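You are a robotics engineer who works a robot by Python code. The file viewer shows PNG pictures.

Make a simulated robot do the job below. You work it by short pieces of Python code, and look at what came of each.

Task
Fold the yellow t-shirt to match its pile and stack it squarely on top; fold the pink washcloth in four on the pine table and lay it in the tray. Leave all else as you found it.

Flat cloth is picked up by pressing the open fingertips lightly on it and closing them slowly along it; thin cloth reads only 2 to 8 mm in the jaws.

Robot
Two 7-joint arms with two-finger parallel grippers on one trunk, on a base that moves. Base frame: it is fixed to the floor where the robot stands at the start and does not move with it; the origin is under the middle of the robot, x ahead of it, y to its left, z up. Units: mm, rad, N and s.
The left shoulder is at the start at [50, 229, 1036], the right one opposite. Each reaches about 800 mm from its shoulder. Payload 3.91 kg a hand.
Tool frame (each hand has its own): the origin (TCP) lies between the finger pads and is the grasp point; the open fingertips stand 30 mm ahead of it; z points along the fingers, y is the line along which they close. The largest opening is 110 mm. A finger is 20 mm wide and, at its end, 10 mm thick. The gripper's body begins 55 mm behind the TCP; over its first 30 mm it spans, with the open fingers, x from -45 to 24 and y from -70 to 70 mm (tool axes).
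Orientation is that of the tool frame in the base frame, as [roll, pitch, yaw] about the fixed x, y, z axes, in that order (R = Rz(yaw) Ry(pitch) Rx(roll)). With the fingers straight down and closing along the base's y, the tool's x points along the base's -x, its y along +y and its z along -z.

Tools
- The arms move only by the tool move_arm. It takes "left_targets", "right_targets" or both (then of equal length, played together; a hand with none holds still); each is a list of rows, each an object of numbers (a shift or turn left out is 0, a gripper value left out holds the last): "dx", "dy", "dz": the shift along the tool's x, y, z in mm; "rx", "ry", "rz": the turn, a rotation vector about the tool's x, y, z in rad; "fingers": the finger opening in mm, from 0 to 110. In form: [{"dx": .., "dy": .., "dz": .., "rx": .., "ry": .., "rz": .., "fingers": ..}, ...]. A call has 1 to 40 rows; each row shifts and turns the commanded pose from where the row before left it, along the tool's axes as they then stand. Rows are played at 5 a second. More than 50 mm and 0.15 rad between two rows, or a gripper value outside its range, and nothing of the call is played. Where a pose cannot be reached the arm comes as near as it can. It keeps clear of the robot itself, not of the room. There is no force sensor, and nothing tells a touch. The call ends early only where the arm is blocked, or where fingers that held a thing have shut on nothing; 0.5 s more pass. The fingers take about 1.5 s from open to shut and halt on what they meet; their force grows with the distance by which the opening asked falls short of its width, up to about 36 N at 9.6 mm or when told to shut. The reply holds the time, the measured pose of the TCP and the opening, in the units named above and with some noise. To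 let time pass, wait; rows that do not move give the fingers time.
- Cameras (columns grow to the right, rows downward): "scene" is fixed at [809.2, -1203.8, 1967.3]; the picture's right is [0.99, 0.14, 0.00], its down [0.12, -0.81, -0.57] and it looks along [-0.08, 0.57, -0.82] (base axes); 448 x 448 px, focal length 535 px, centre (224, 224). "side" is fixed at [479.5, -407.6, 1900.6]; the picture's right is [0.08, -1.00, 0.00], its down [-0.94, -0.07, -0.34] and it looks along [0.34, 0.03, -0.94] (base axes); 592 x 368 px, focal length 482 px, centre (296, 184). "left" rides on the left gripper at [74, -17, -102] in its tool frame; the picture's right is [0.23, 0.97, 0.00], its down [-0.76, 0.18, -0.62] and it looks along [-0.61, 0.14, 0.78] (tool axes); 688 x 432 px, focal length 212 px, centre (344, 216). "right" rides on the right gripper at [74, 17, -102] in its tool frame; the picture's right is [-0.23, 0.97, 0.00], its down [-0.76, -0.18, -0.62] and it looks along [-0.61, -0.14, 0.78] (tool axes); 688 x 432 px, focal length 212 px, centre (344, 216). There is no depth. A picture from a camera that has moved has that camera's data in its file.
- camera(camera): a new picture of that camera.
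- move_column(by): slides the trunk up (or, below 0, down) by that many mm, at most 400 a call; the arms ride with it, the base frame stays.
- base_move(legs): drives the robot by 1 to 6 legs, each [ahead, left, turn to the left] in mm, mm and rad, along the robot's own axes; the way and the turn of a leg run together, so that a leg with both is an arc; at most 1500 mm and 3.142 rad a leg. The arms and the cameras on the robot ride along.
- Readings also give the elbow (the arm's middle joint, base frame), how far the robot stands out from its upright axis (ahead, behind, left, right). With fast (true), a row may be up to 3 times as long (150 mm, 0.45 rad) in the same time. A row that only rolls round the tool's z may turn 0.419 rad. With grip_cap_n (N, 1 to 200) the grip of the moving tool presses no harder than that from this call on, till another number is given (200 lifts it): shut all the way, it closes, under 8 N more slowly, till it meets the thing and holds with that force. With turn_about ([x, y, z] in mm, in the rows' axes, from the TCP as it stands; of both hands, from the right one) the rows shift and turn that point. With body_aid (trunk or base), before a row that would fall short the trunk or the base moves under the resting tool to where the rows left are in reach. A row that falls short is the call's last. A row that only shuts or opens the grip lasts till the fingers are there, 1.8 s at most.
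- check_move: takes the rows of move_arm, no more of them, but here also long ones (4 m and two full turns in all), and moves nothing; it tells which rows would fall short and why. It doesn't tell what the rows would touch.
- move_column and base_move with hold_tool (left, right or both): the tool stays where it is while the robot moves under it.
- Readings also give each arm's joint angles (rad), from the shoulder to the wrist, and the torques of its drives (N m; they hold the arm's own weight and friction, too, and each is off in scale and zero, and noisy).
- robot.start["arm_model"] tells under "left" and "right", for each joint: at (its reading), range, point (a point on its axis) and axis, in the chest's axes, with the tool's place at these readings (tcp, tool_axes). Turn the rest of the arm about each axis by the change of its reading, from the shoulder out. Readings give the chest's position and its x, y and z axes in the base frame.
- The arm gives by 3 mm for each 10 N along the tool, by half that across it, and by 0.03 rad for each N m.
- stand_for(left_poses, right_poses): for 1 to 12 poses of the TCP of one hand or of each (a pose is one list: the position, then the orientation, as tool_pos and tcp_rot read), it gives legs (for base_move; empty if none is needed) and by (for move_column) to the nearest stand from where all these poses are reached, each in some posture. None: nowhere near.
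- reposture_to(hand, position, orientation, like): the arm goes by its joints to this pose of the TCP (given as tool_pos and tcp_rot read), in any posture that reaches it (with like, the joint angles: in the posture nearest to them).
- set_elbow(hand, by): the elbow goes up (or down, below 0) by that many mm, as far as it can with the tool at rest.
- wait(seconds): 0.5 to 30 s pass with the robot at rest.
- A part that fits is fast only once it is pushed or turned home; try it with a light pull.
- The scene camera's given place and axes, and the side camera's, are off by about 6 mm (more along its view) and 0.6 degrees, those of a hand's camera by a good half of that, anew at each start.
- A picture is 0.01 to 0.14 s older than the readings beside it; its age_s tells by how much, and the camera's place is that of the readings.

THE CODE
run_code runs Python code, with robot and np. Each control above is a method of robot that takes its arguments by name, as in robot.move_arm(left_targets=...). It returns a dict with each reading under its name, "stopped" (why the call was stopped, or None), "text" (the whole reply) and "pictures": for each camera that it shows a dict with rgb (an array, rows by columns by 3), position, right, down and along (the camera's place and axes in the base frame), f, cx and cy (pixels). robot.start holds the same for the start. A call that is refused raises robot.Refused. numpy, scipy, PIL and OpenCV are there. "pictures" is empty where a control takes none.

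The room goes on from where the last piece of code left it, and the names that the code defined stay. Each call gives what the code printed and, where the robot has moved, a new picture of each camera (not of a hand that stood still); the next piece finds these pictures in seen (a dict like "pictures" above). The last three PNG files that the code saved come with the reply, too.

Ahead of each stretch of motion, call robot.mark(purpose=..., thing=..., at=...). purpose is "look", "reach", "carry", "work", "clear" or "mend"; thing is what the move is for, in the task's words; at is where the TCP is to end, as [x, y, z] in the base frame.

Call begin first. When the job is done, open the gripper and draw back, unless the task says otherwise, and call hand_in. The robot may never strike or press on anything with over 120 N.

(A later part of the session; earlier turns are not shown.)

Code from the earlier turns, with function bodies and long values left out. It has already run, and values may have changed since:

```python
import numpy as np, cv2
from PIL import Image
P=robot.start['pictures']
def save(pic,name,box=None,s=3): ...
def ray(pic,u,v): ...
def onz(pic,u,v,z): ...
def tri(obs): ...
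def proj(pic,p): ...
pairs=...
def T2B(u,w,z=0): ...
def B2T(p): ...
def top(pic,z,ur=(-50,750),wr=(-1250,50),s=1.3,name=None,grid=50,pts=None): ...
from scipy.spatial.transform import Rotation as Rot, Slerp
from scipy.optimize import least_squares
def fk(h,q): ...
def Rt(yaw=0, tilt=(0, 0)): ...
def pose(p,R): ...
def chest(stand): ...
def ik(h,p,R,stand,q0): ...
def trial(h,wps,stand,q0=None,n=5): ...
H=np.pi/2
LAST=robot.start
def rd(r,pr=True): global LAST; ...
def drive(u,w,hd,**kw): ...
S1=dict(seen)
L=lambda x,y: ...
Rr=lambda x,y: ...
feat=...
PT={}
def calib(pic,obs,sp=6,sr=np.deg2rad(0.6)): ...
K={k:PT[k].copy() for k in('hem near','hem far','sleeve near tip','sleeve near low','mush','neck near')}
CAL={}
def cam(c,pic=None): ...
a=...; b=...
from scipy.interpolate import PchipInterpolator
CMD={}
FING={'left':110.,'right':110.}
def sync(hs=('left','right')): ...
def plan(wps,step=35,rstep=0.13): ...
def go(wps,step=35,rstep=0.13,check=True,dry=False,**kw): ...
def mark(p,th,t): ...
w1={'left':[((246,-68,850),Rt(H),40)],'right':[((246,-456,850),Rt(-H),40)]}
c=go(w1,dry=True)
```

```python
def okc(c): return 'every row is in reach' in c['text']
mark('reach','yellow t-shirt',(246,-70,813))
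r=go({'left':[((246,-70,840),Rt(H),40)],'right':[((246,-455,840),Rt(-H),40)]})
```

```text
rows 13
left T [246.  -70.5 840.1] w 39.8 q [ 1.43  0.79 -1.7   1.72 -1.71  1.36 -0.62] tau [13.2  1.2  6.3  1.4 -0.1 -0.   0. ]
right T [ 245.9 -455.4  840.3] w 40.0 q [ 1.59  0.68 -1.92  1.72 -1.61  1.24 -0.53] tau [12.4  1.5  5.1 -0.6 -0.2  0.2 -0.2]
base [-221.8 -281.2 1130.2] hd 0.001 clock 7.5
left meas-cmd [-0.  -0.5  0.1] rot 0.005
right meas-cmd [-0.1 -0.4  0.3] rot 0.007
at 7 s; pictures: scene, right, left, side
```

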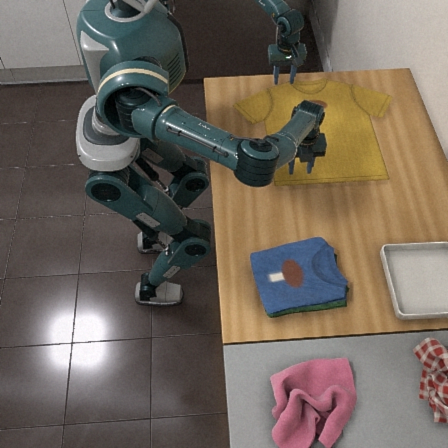

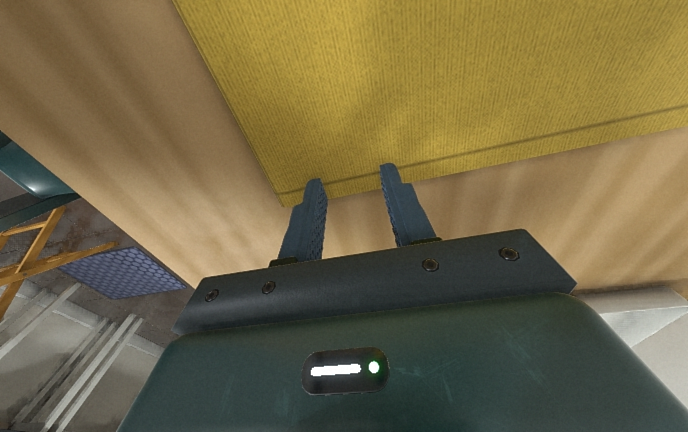

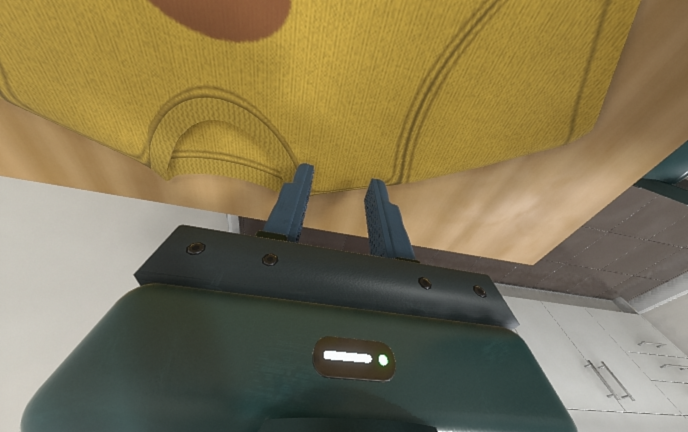

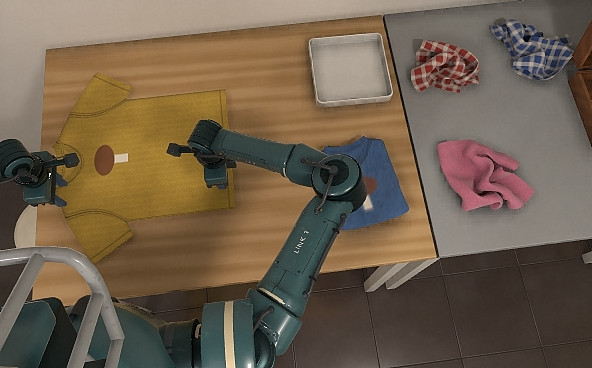

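```python
S2=dict(seen)
def two(pics,z,urs,wrs,s=3,name='a.png',grid=25,pts=None):
    ims=[top(p,z,ur=ur,wr=wr,s=s,grid=grid,pts=pts) for p,ur,wr in zip(pics,urs,wrs)]
    hh=max(i.shape[0] for i in ims)
    Image.fromarray(np.hstack([np.pad(i,((0,hh-i.shape[0]),(0,0),(0,0))) for i in ims])).save(name)
two([S2['left'],S2['right']],786,[(50,420),(130,500)],[(-200,20),(-540,-320)],s=3,pts=[(246,-70),(246,-455)])
```

```text
at 7 s; pictures: a.png
```

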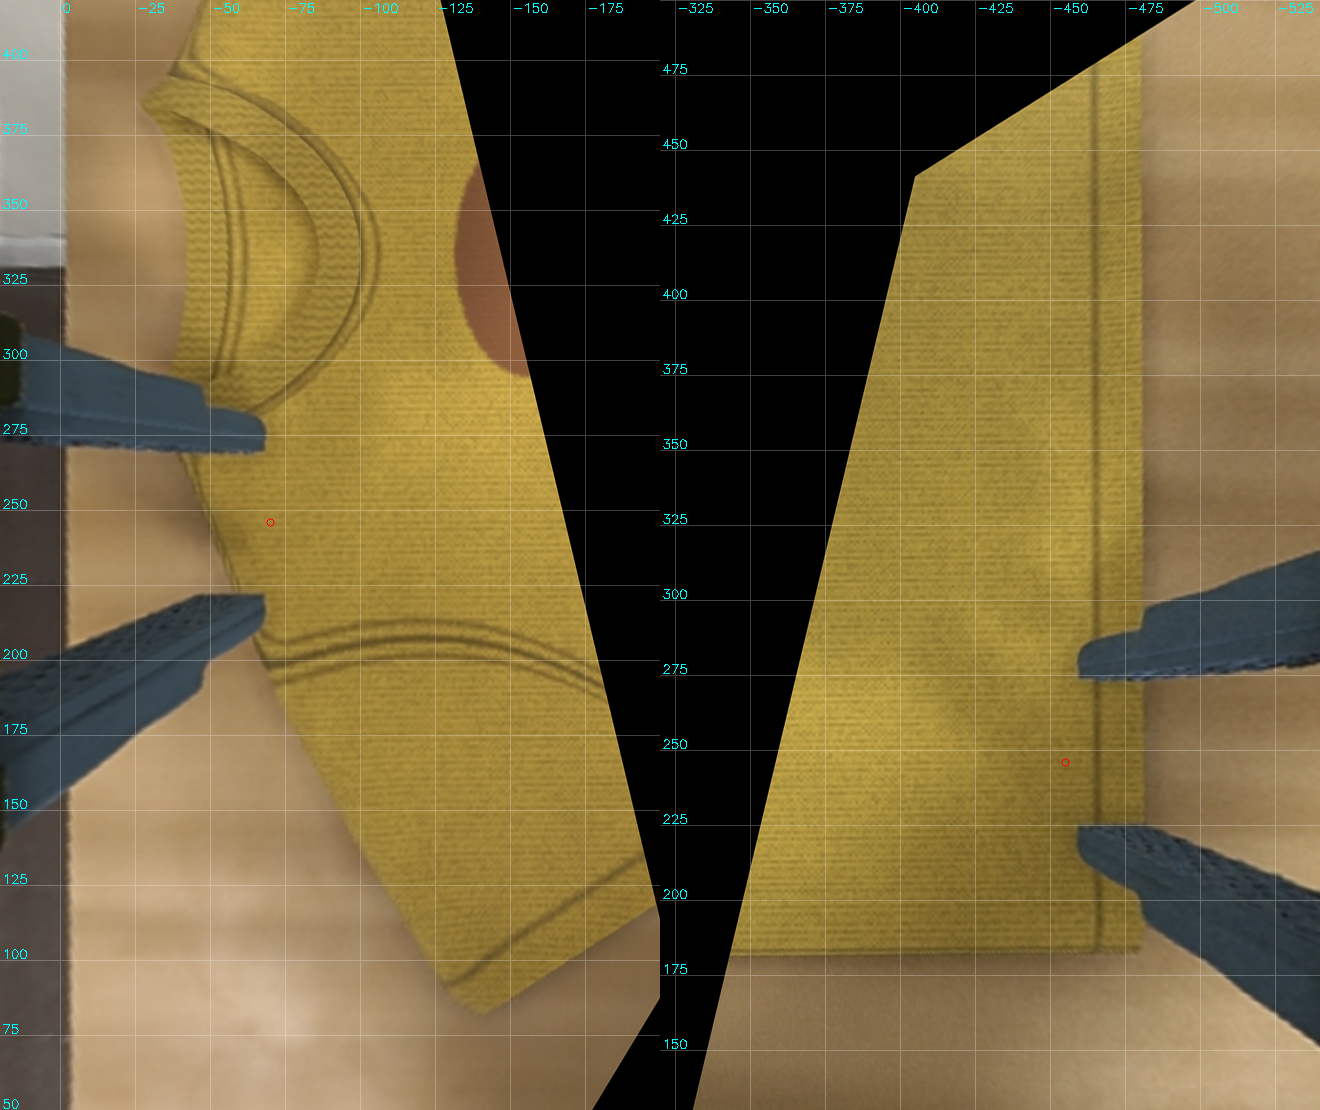

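```python
r=go({'left':[((245,-69,825),None,None),((245,-69,812),None,None)],'right':[((250,-459,825),None,None),((250,-459,812),None,None)]},step=[12,6])
```

```text
rows 4
left T [245.3 -69.4 815.2] w 39.8 q [ 1.38  0.78 -1.71  1.7  -1.74  1.32 -0.62] tau [10.5  0.1  4.5  1.3 -0.2 -0.4  0.1]
right T [ 249.6 -459.   813.5] w 40.0 q [ 1.54  0.67 -1.93  1.67 -1.64  1.2  -0.55] tau [11.8  1.6  4.5 -0.1 -0.   0.3 -0.1]
base [-221.8 -281.2 1130.4] hd 0.001 clock 8.6
left meas-cmd [ 0.3 -0.4  3.2] rot 0.004
right meas-cmd [-0.4 -0.   1.5] rot 0.007
at 9 s; pictures: scene, right, left, side
```

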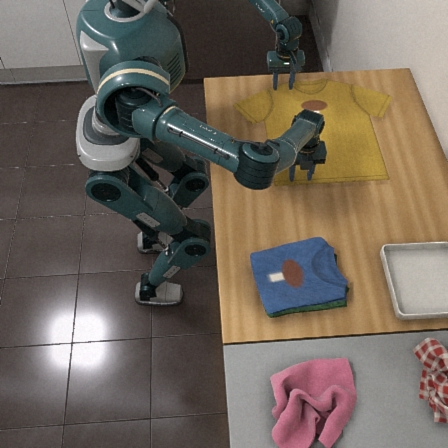

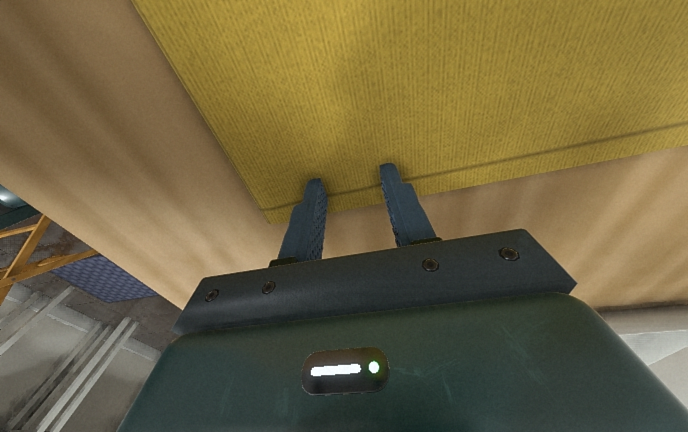

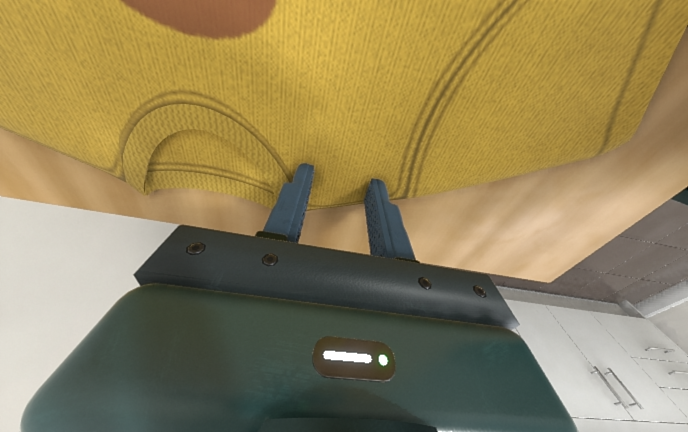

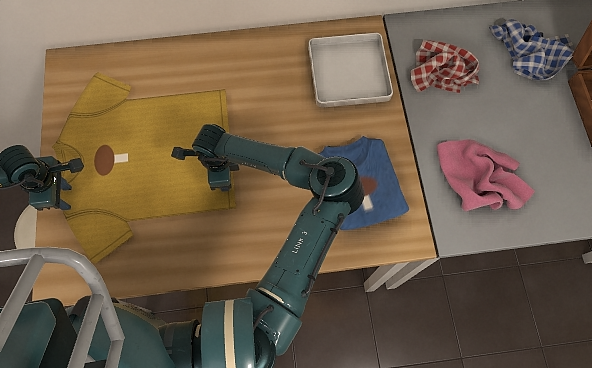

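```python
def pinch(hs,end=0,st=6):
    f0=max(FING[h] for h in hs);n=int(np.ceil((f0-14)/st))
    args={}
    for h in hs:
        fs=list(np.linspace(FING[h],14,n+1)[1:])+[7,end,end]
        args[h+'_targets']=[{'fingers':float(f)} for f in fs];FING[h]=float(end)
    return rd(robot.move_arm(**args))
r=pinch(['left','right'])
```

```text
left T [245.5 -69.8 815.3] w 3.6 q [ 1.38  0.78 -1.71  1.7  -1.75  1.31 -0.62] tau [10.4  1.6  4.1  1.2  0.   0.1  0. ]
right T [ 249.7 -459.3  813.5] w 3.2 q [ 1.54  0.67 -1.93  1.67 -1.64  1.19 -0.55] tau [11.5  2.   4.3 -0.7 -0.1  0.4 -0.1]
base [-221.8 -281.2 1130.2] hd 0.001 clock 16.8
at 17 s; pictures: scene, right, left, side
```

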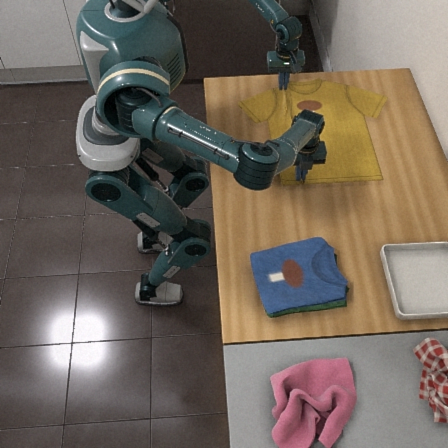

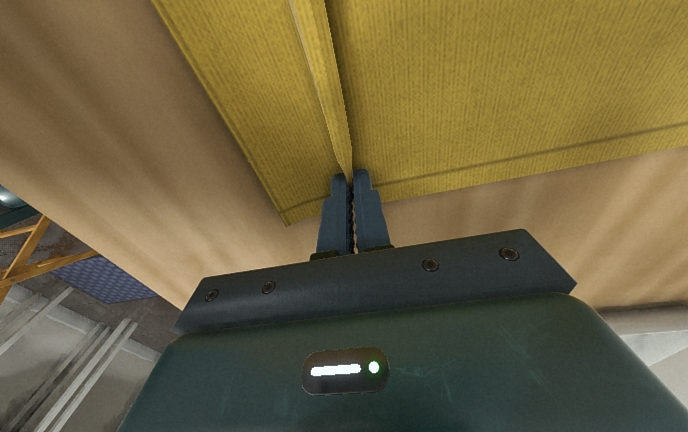

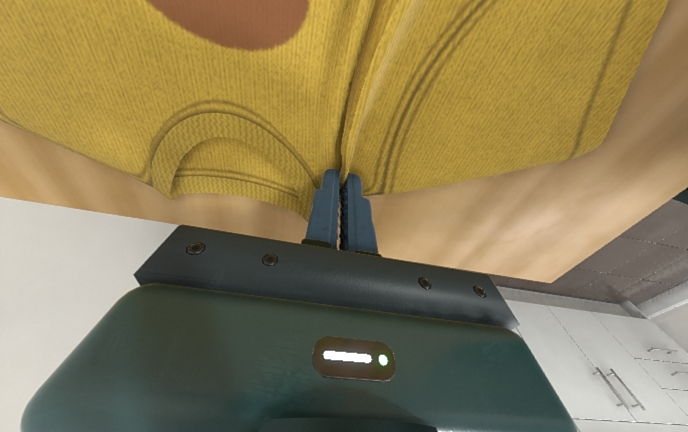

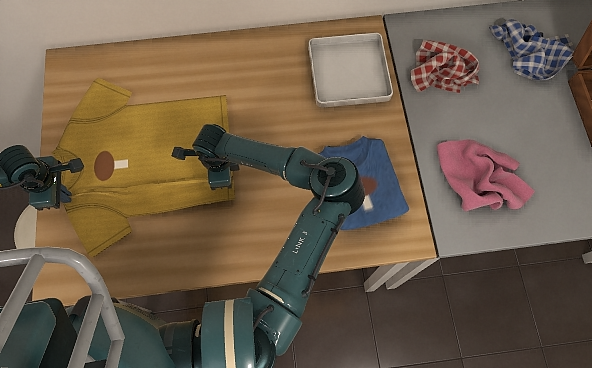

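```python
def pair(path,wl,wr,du=0,Rl=None,Rr=None,dzr=0):
    return {'left':[((u,wl,z),Rl,None) for u,z in path],'right':[((u+du,wr,z+dzr),Rr,None) for u,z in path]}
lift=[(243,860),(232,970),(150,1110),(50,1160)]
lay=[(100,1100),(250,955),(360,845),(392,822)]
c=go(pair(lift+lay,-68,-461,du=3),dry=True,step=35)
```

```text
rows 27
every row is in reach
at 17 s; pictures: scene, side
```

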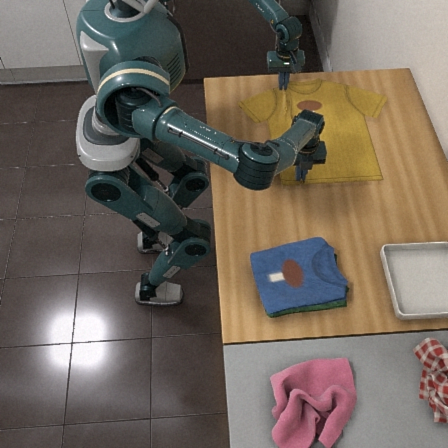

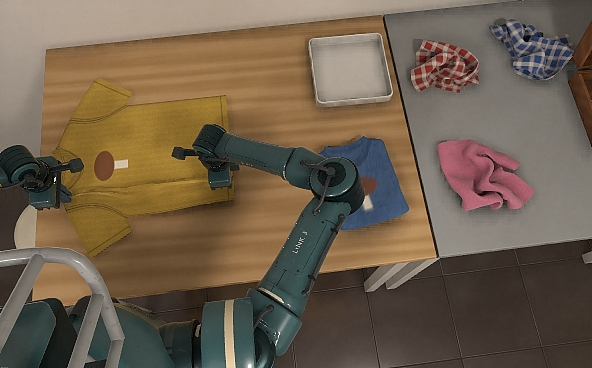

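```python
mark('work','yellow t-shirt',(390,-68,822))
r=go(pair(lift,-68,-461,du=3),step=[16,28,28,22])
```

```text
rows 18
left T [  49.8  -67.3 1160.4] w 3.6 q [ 2.18  1.01 -1.36  2.21 -0.85  1.91 -0.21] tau [ 7.6 -3.1  3.7 -2.6 -0.   0.3 -0. ]
right T [  52.8 -460.5 1160.9] w 3.2 q [ 2.28  0.92 -1.49  2.19 -0.83  1.81 -0.18] tau [ 6.1 -1.5  2.7 -4.8 -0.1  0.6 -0.2]
base [-221.8 -281.2 1130.7] hd 0.001 clock 20.9
left meas-cmd [-0.2  0.7  0.4] rot 0.004
right meas-cmd [-0.2  0.5  0.9] rot 0.003
at 21 s; pictures: scene, right, left, side
```

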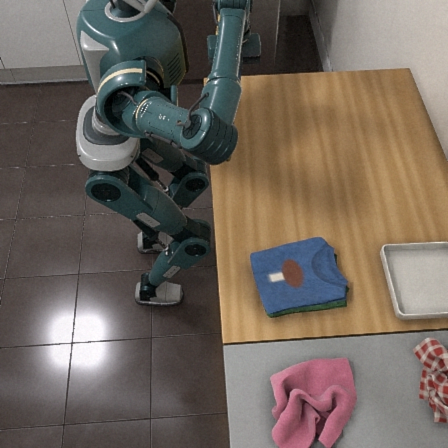

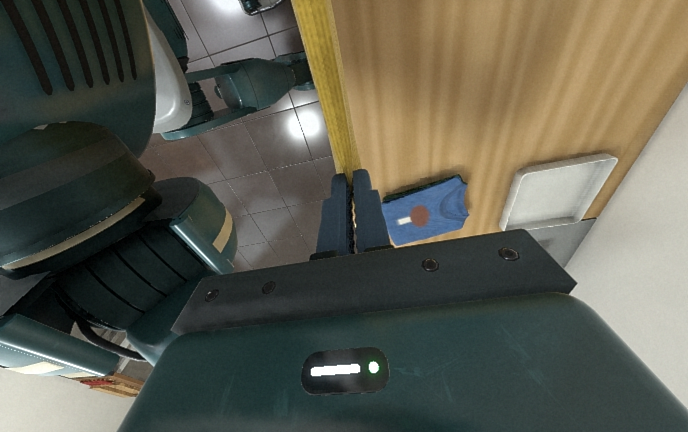

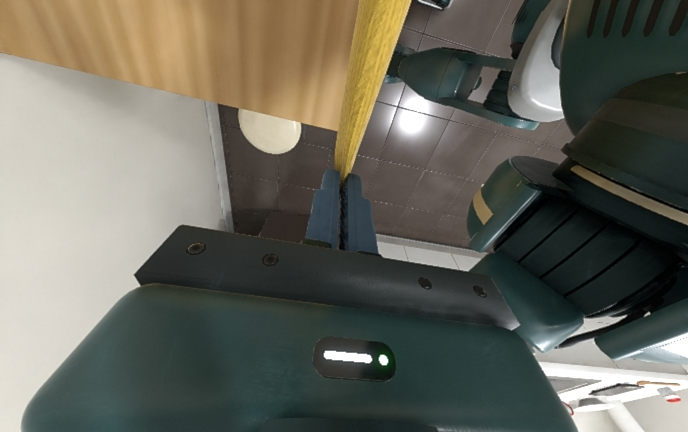

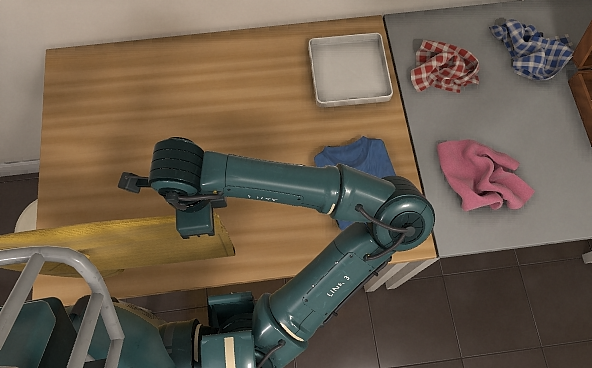

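```python
s=cam('side');save(s,'a.png',(0,180,280,320),6)
for z in (790,820,880):
    print(z,proj(s,T2B(50,-143,z)),proj(s,T2B(50,-473,z)))
```

```text
790 [ 95.  274.9] [239.7 257.8]
820 [ 89.6 272.8] [238.2 255.4]
880 [ 78.1 268.4] [235. 250.]
at 23 s; pictures: a.png
```

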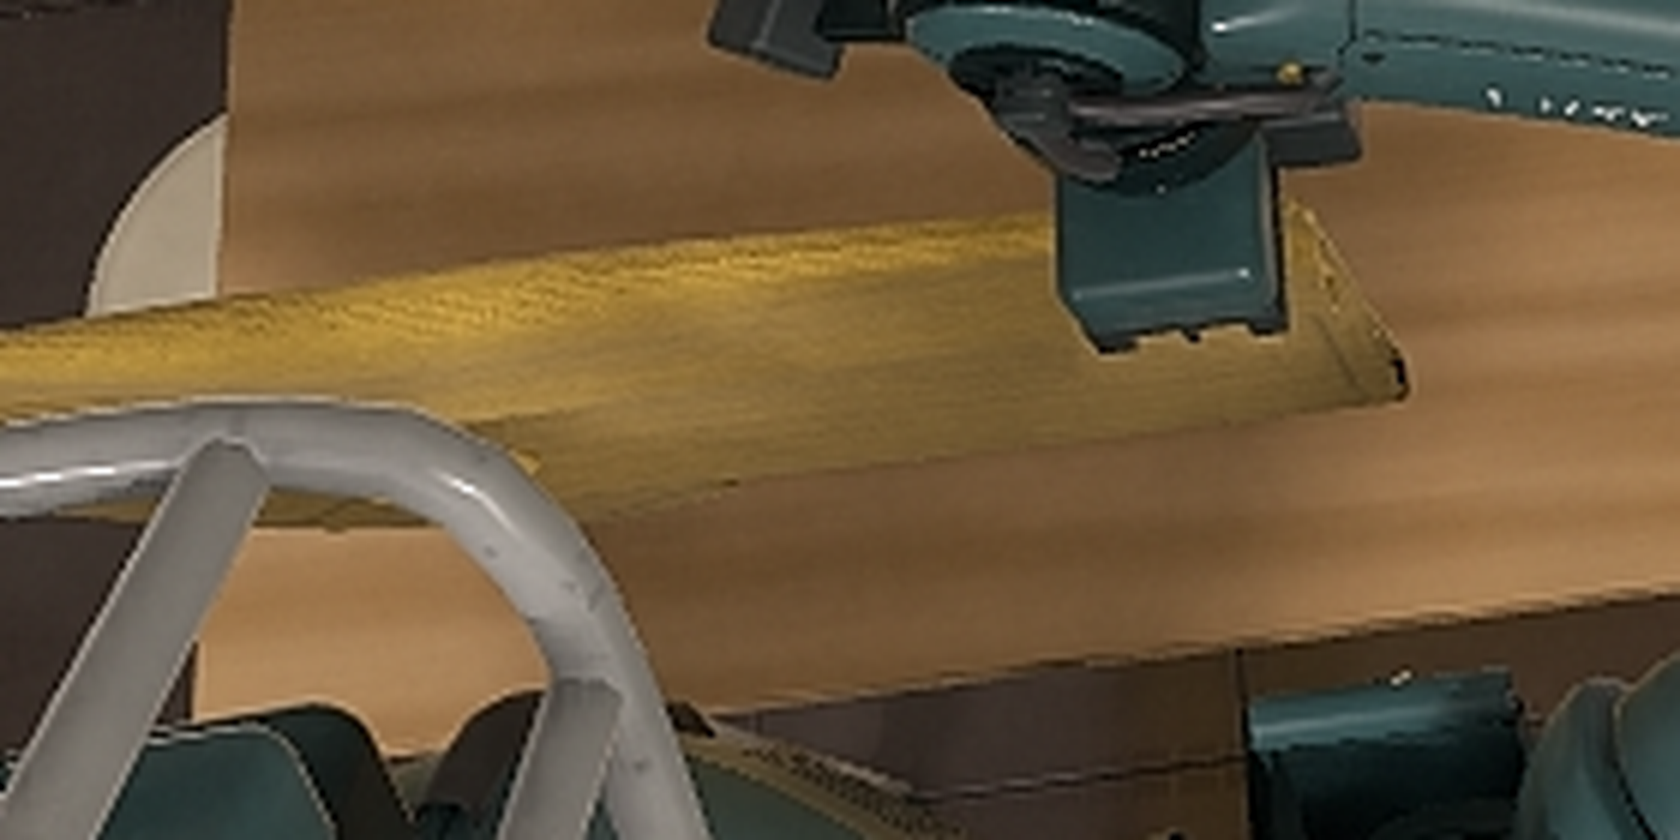

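```python
mark('work','yellow t-shirt',(374,-128,822))
path=[((42,-120,1156)),((44,-128,1142)),((75,-128,1115)),((225,-128,972)),((348,-128,856)),((374,-128,823))]
r=go({'left':[(p,None,None) for p in path],'right':[((p[0]+3,p[1]-393,p[2]-1),None,None) for p in path]},step=[18,8,16,24,24,14])
```

```text
rows 27
left T [ 374.3 -128.6  823.4] w 3.6 q [ 1.44  0.31 -1.74  0.94 -1.54  1.32 -0.94] tau [17.4  1.1  4.5  0.5 -0.2 -0.1  0. ]
right T [ 377.  -521.1  822.9] w 3.2 q [ 1.47  0.49 -1.81  0.98 -1.48  1.28 -1.09] tau [15.3  2.6  4.  -1.3 -0.3  0.1 -0.1]
base [-221.8 -281.2 1130.1] hd 0.001 clock 29.3
left meas-cmd [ 0.3 -0.6  0.4] rot 0.005
right meas-cmd [ 0.  -0.1  0.9] rot 0.004
at 29 s; pictures: scene, right, left, side
```

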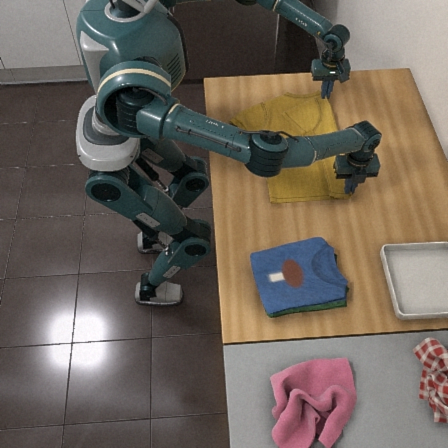

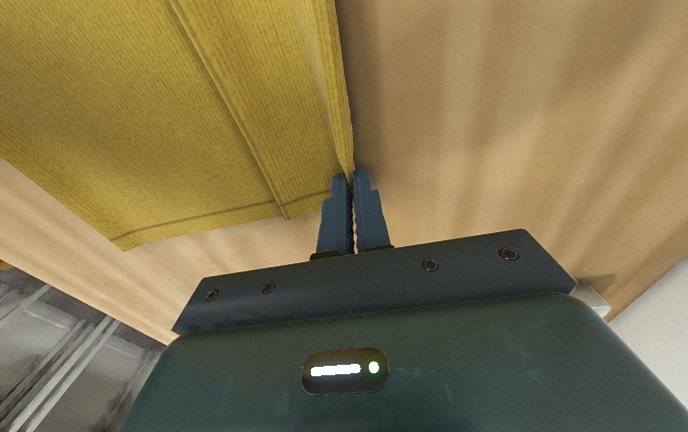

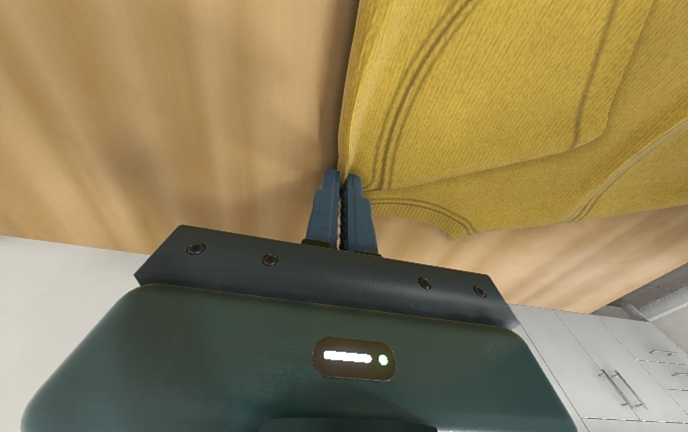

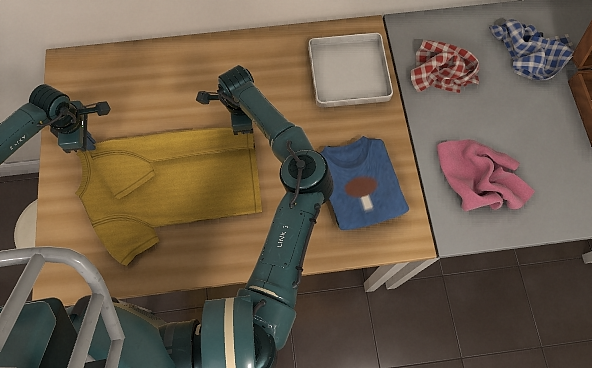

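```python
s=cam('side');S3=dict(seen)
_=top(s,786,ur=(0,450),wr=(-620,-20),s=2.6,name='a.png',grid=25)
two([S3['left'],S3['right']],786,[(0,450),(0,450)],[(-300,-40),(-600,-340)],s=2.6,name='b.png')
```

```text
at 29 s; pictures: a.png, b.png
```

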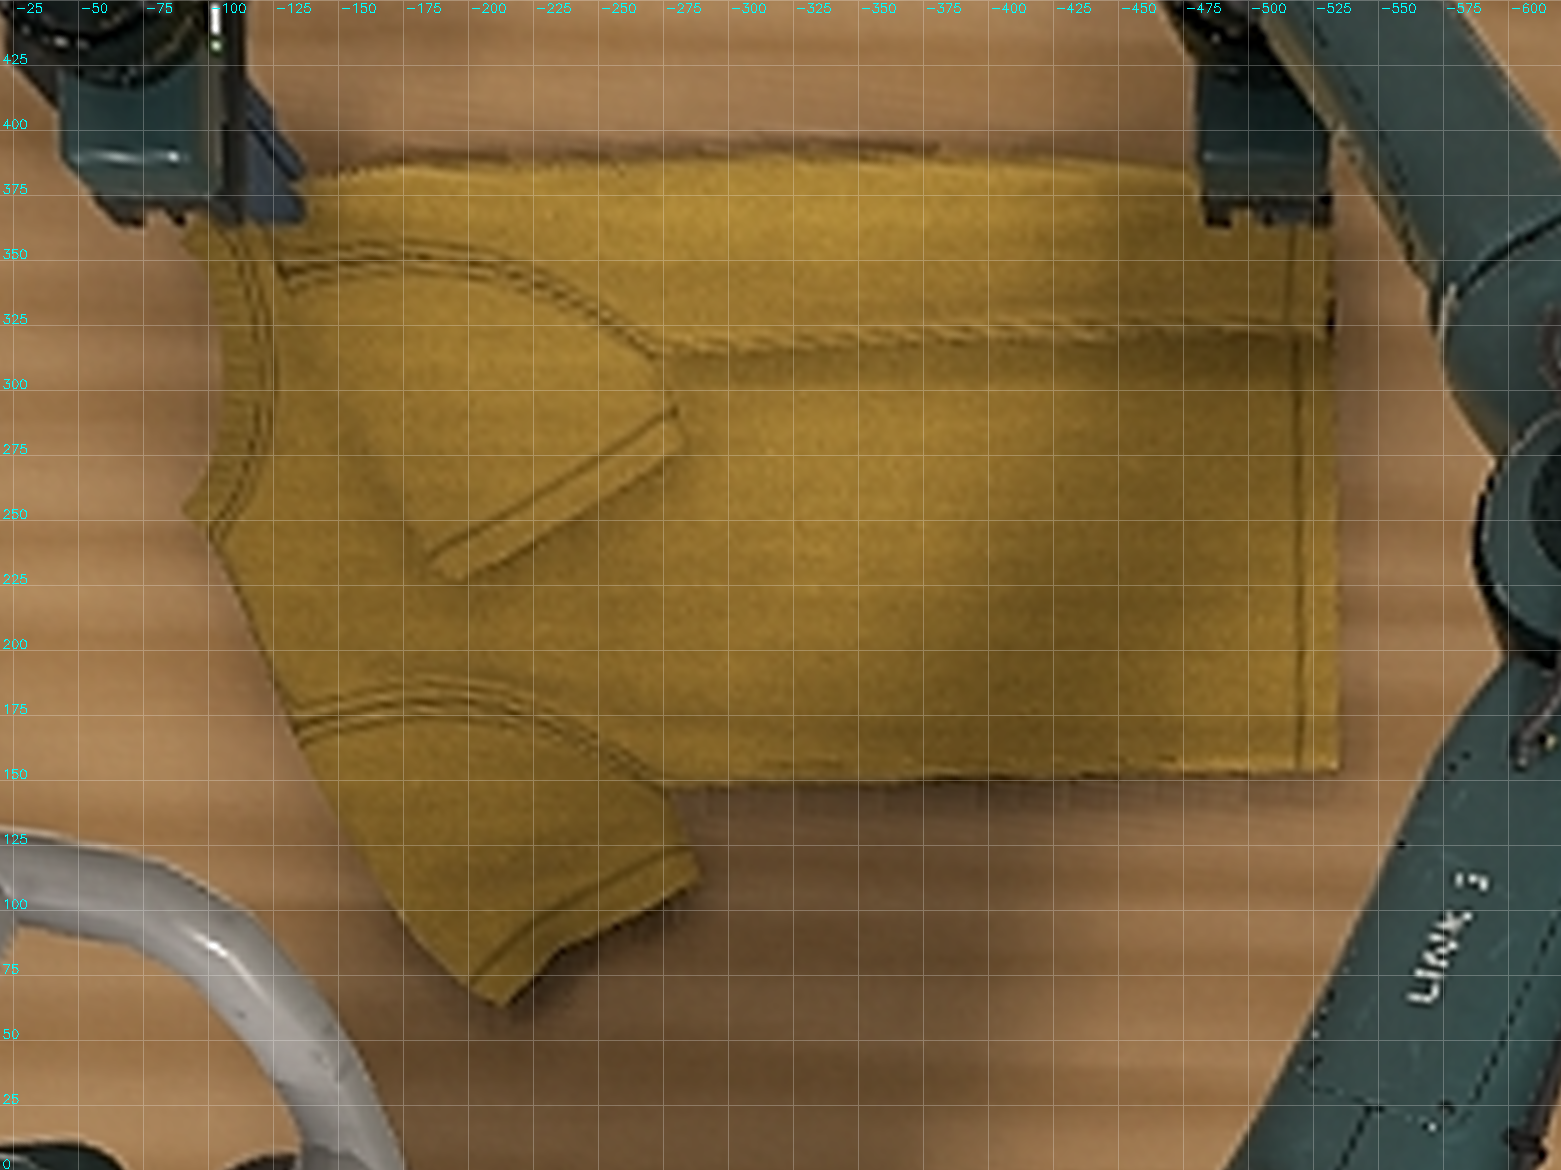

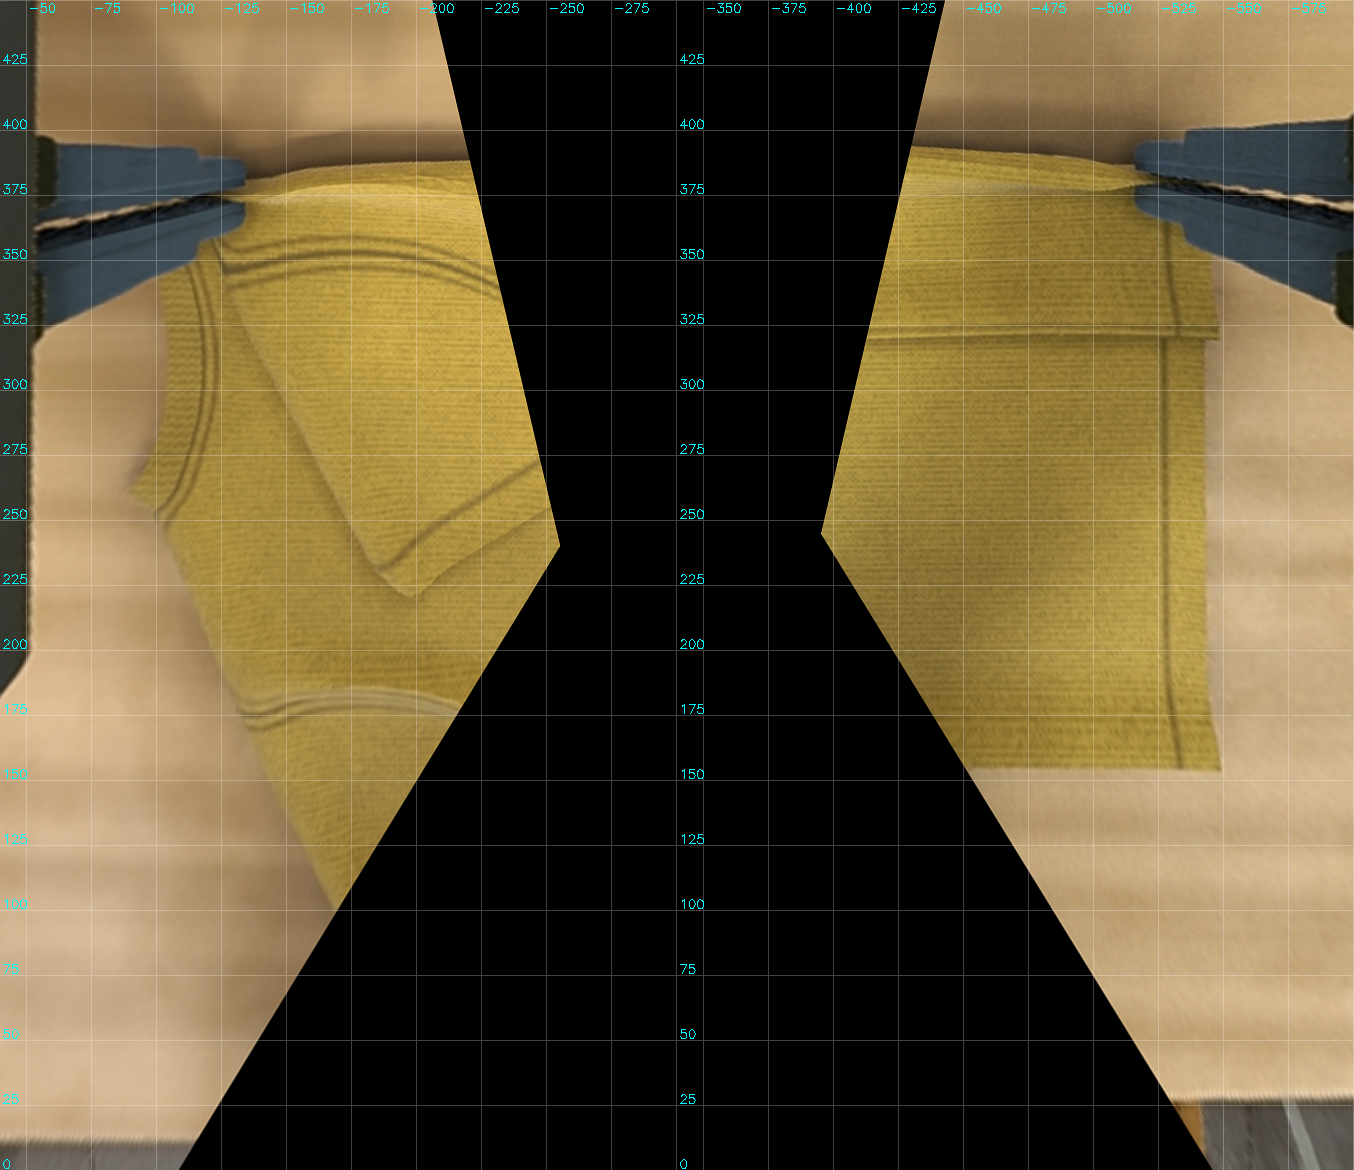

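```python
mark('clear','yellow t-shirt',(388,-128,865))
r=go({'left':[((380,-128,823),None,28),((386,-128,826),None,28),((386,-128,868),None,28)],'right':[((383,-521,822),None,28),((389,-521,825),None,28),((389,-521,868),None,28)]},step=[4,5,22])
mark('reach','yellow t-shirt',(84,-213,812))
r=go({'left':[((230,-170,885),None,None),((86,-213,840),None,None)],'right':[((280,-520,885),None,None),((172,-519,840),None,None)]},step=38)
```

```text
rows 5
left T [ 386.2 -127.9  868.5] w 27.5 q [ 1.51  0.3  -1.72  0.91 -1.51  1.41 -0.97] tau [17.9  0.3  5.   0.1  0.   0.  -0. ]
right T [ 389.7 -521.2  869.3] w 28.2 q [ 1.54  0.48 -1.79  0.94 -1.46  1.37 -1.11] tau [15.7  1.3  4.4 -1.9 -0.   0.3 -0.2]
base [-221.8 -281.2 1130. ] hd 0.001 clock 30.8
left meas-cmd [0.2 0.1 0.5] rot 0.005
right meas-cmd [ 0.7 -0.2  1.3] rot 0.004
rows 9
left T [  86.3 -212.6  840.7] w 27.5 q [ 1.51  0.48 -1.87  2.18 -1.82  1.33  0.17] tau [11.5 -0.1  5.6  2.   0.  -0.  -0. ]
right T [ 172.8 -519.5  841.1] w 28.2 q [ 1.59  1.   -1.94  2.04 -1.73  1.25 -0.51] tau [ 9.8  0.9  4.8 -0.5 -0.   0.3 -0.2]
base [-221.8 -281.2 1130.2] hd 0.001 clock 33.0
left meas-cmd [0.3 0.4 0.7] rot 0.007
right meas-cmd [ 0.8 -0.5  1.1] rot 0.005
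at 33 s; pictures: scene, right, left, side
```

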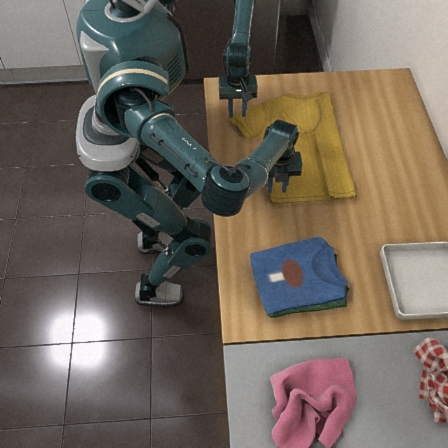

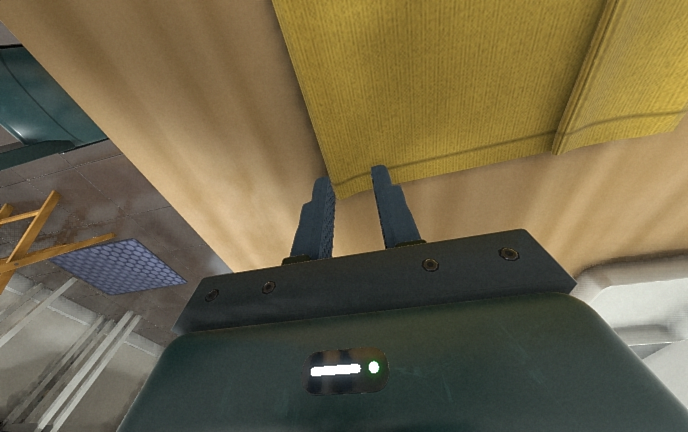

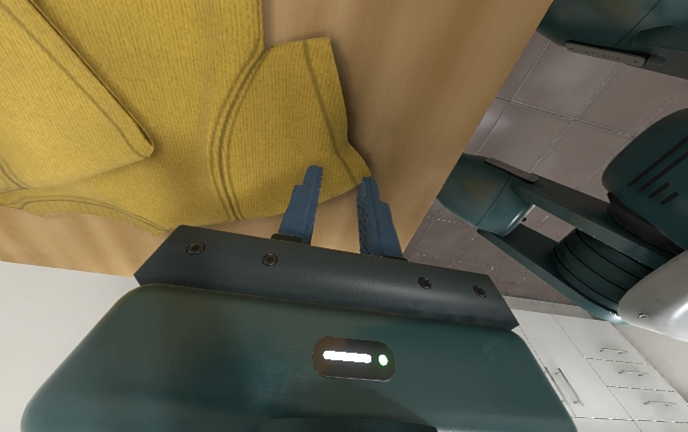

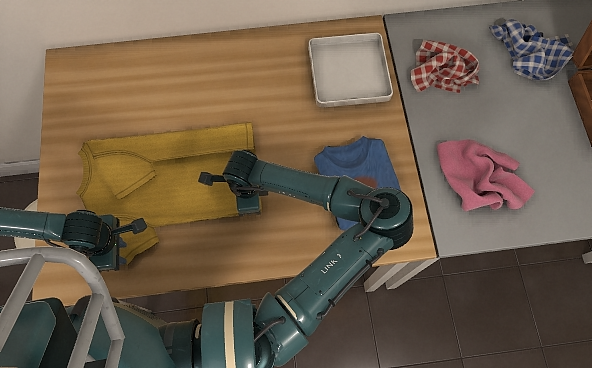

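```python
S4=dict(seen);R4=LAST
s=cam('side');_=top(s,787,ur=(100,450),wr=(-600,-50),s=2.6,name='a.png',grid=25)
two([S4['left'],S4['right']],785,[(20,420),(20,420)],[(-340,-80),(-600,-400)],s=2.8,name='b.png',pts=[(86,-213),(172,-519)])
ims=[]
for S,h,box in [(S1,'left',(230,130,450,230)),(S1,'right',(240,130,460,230)),(S2,'left',(230,130,450,230)),(S2,'right',(240,130,460,230))]:
    ims.append(np.array(Image.fromarray(S[h]['rgb']).crop(box).resize((880,400),Image.LANCZOS)))
Image.fromarray(np.vstack([np.hstack(ims[:2]),np.hstack(ims[2:])])).save('c.png')
```

```text
at 33 s; pictures: a.png, b.png, c.png
```

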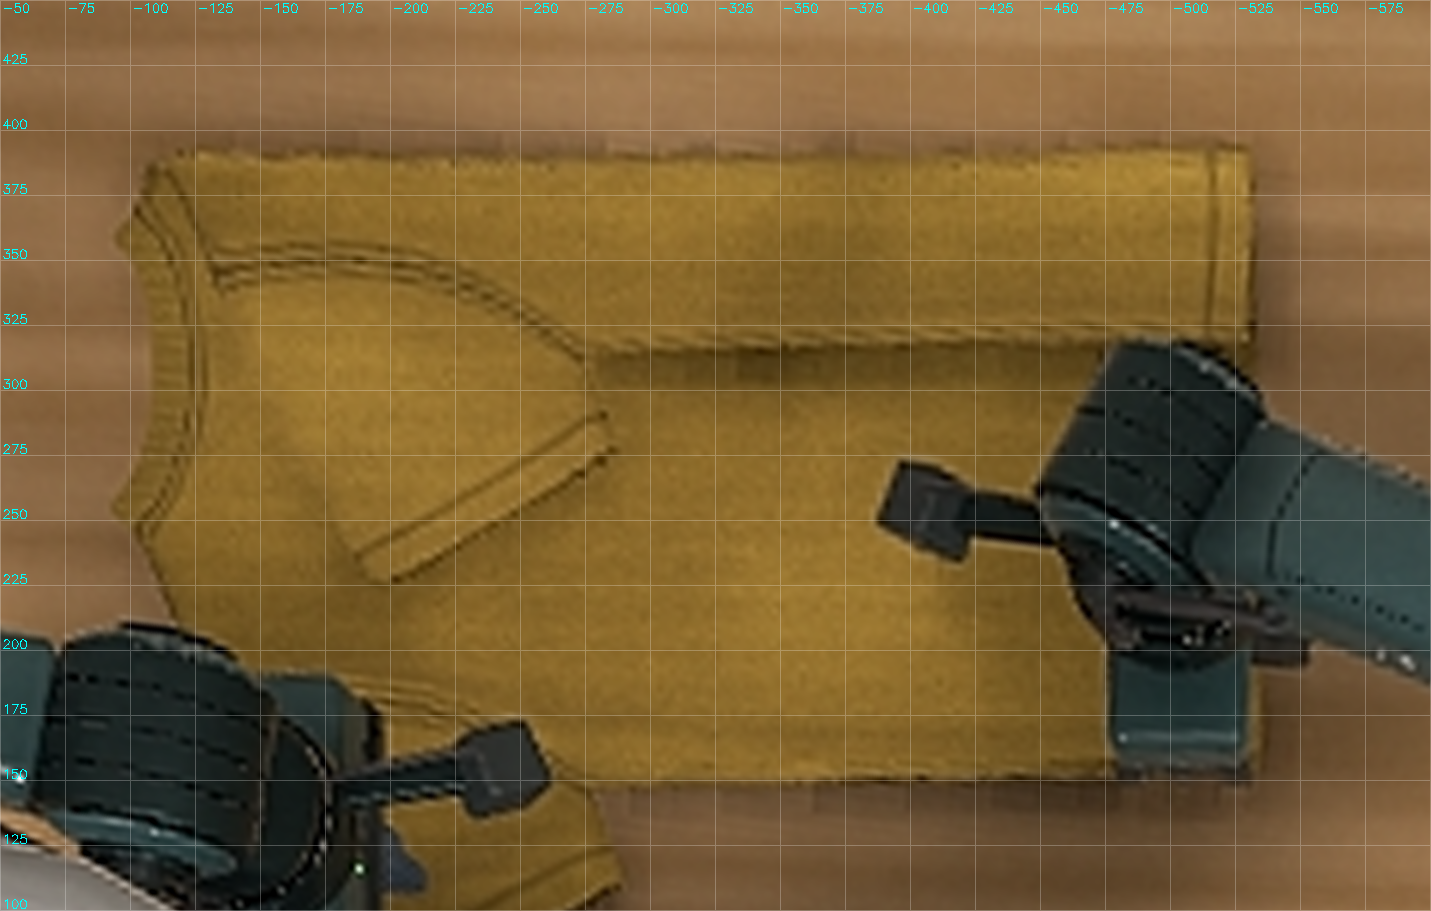

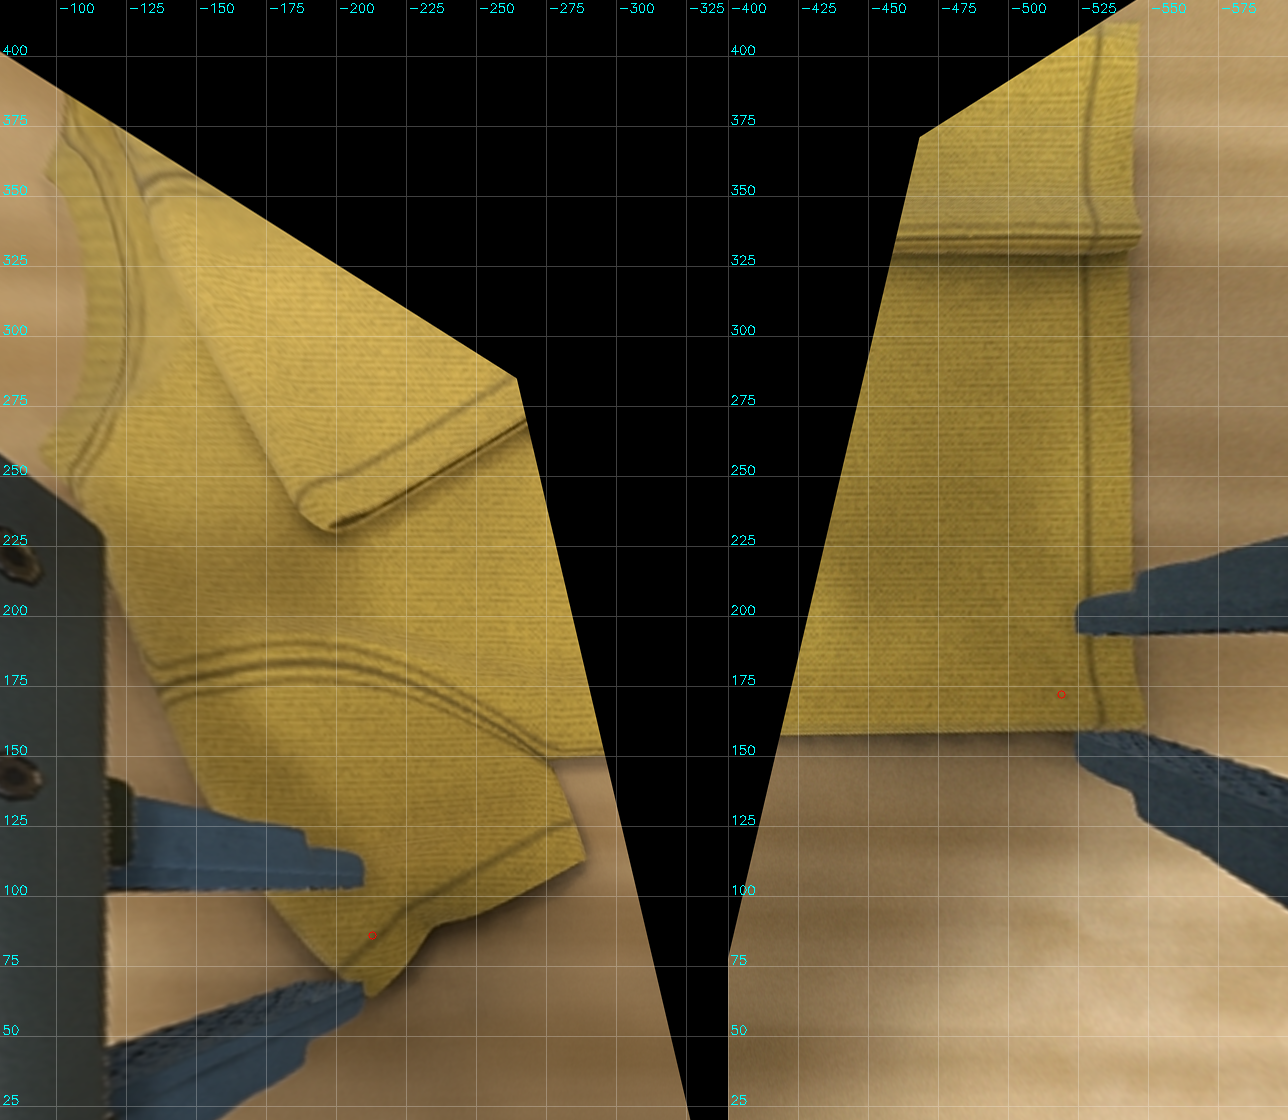

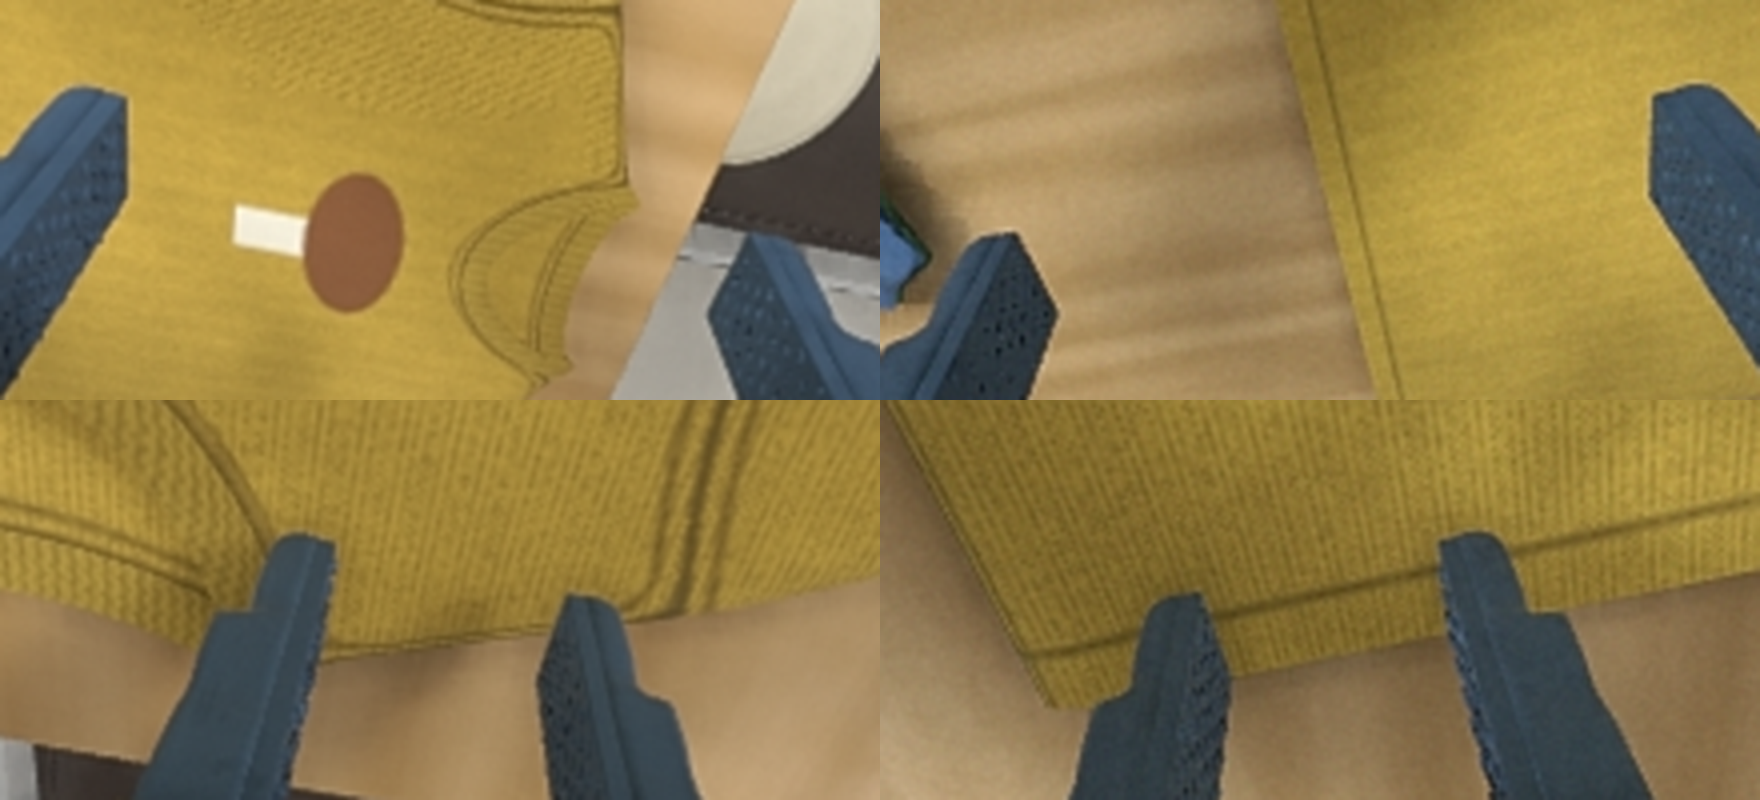

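```python
def nominal(h):
    r=robot.start;p=np.array(r[h+'_tool_pos']);R=Rot.from_euler('xyz',r[h+'_tcp_rot']).as_matrix();c=P[h]
    sg=1 if h=='left' else -1
    d=dict(c);d['position']=np.array([74,-17*sg,-102.])
    for k in('right','down','along'):d[k]=R.T@c[k]
    print(h,R.T@(c['position']-p))
    return d
NOM={h:nominal(h) for h in('left','right')}
ob={'left':[((10,-55,30),(127,98)),((-10,-55,30),(128,196)),((10,55,30),(749,234)),((-10,55,30),(708,314)),((10,-19.9,30),(335,143)),((10,19.9,30),(568,197)),((-10,19.9,30),(537,280))],
'right':[((10,-55,30),(137,234)),((-10,-55,30),(178,314)),((10,55,30),(772,96)),((-10,55,30),(769,194)),((10,-20,30),(321,193)),((-10,-20,30),(351,277)),((10,20,30),(559,141))]}
HC={}
for h,x0 in(('left',230),('right',240)):
    HC[h]=calib(NOM[h],[(np.array(p,float),np.array([x0+u/4,130+v/4])) for p,(u,v) in ob[h]],sp=3,sr=np.deg2rad(0.3))
def hcam(h,pic=None):
    d=dict(pic if pic is not None else robot.camera(camera=h)['pictures'][h])
    A=np.stack([d[k] for k in('right','down','along')],1);N=np.stack([NOM[h][k] for k in('right','down','along')],1)
    R=A@np.linalg.inv(N);p=d['position']-R@NOM[h]['position']
    d['position']=p+R@HC[h]['position']
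    for k in('right','down','along'):d[k]=R@HC[h][k]
    return d
two([hcam('left',S4['left']),hcam('right',S4['right'])],785,[(20,420),(20,420)],[(-340,-80),(-600,-400)],s=2.8,name='b.png',pts=[(86,-213),(172,-519)])
```

```text
left [  73.6  -17.4 -101. ]
right [  73.9   16.9 -101.2]
[ 1.6  2.1 -0.7] [ 0.1 -0.1 -0.2] 1.4566822670543615
[ 1.1 -5.2  1.2] [ 0.  -0.2  0.1] 1.5402768949564916
at 33 s; pictures: b.png
```

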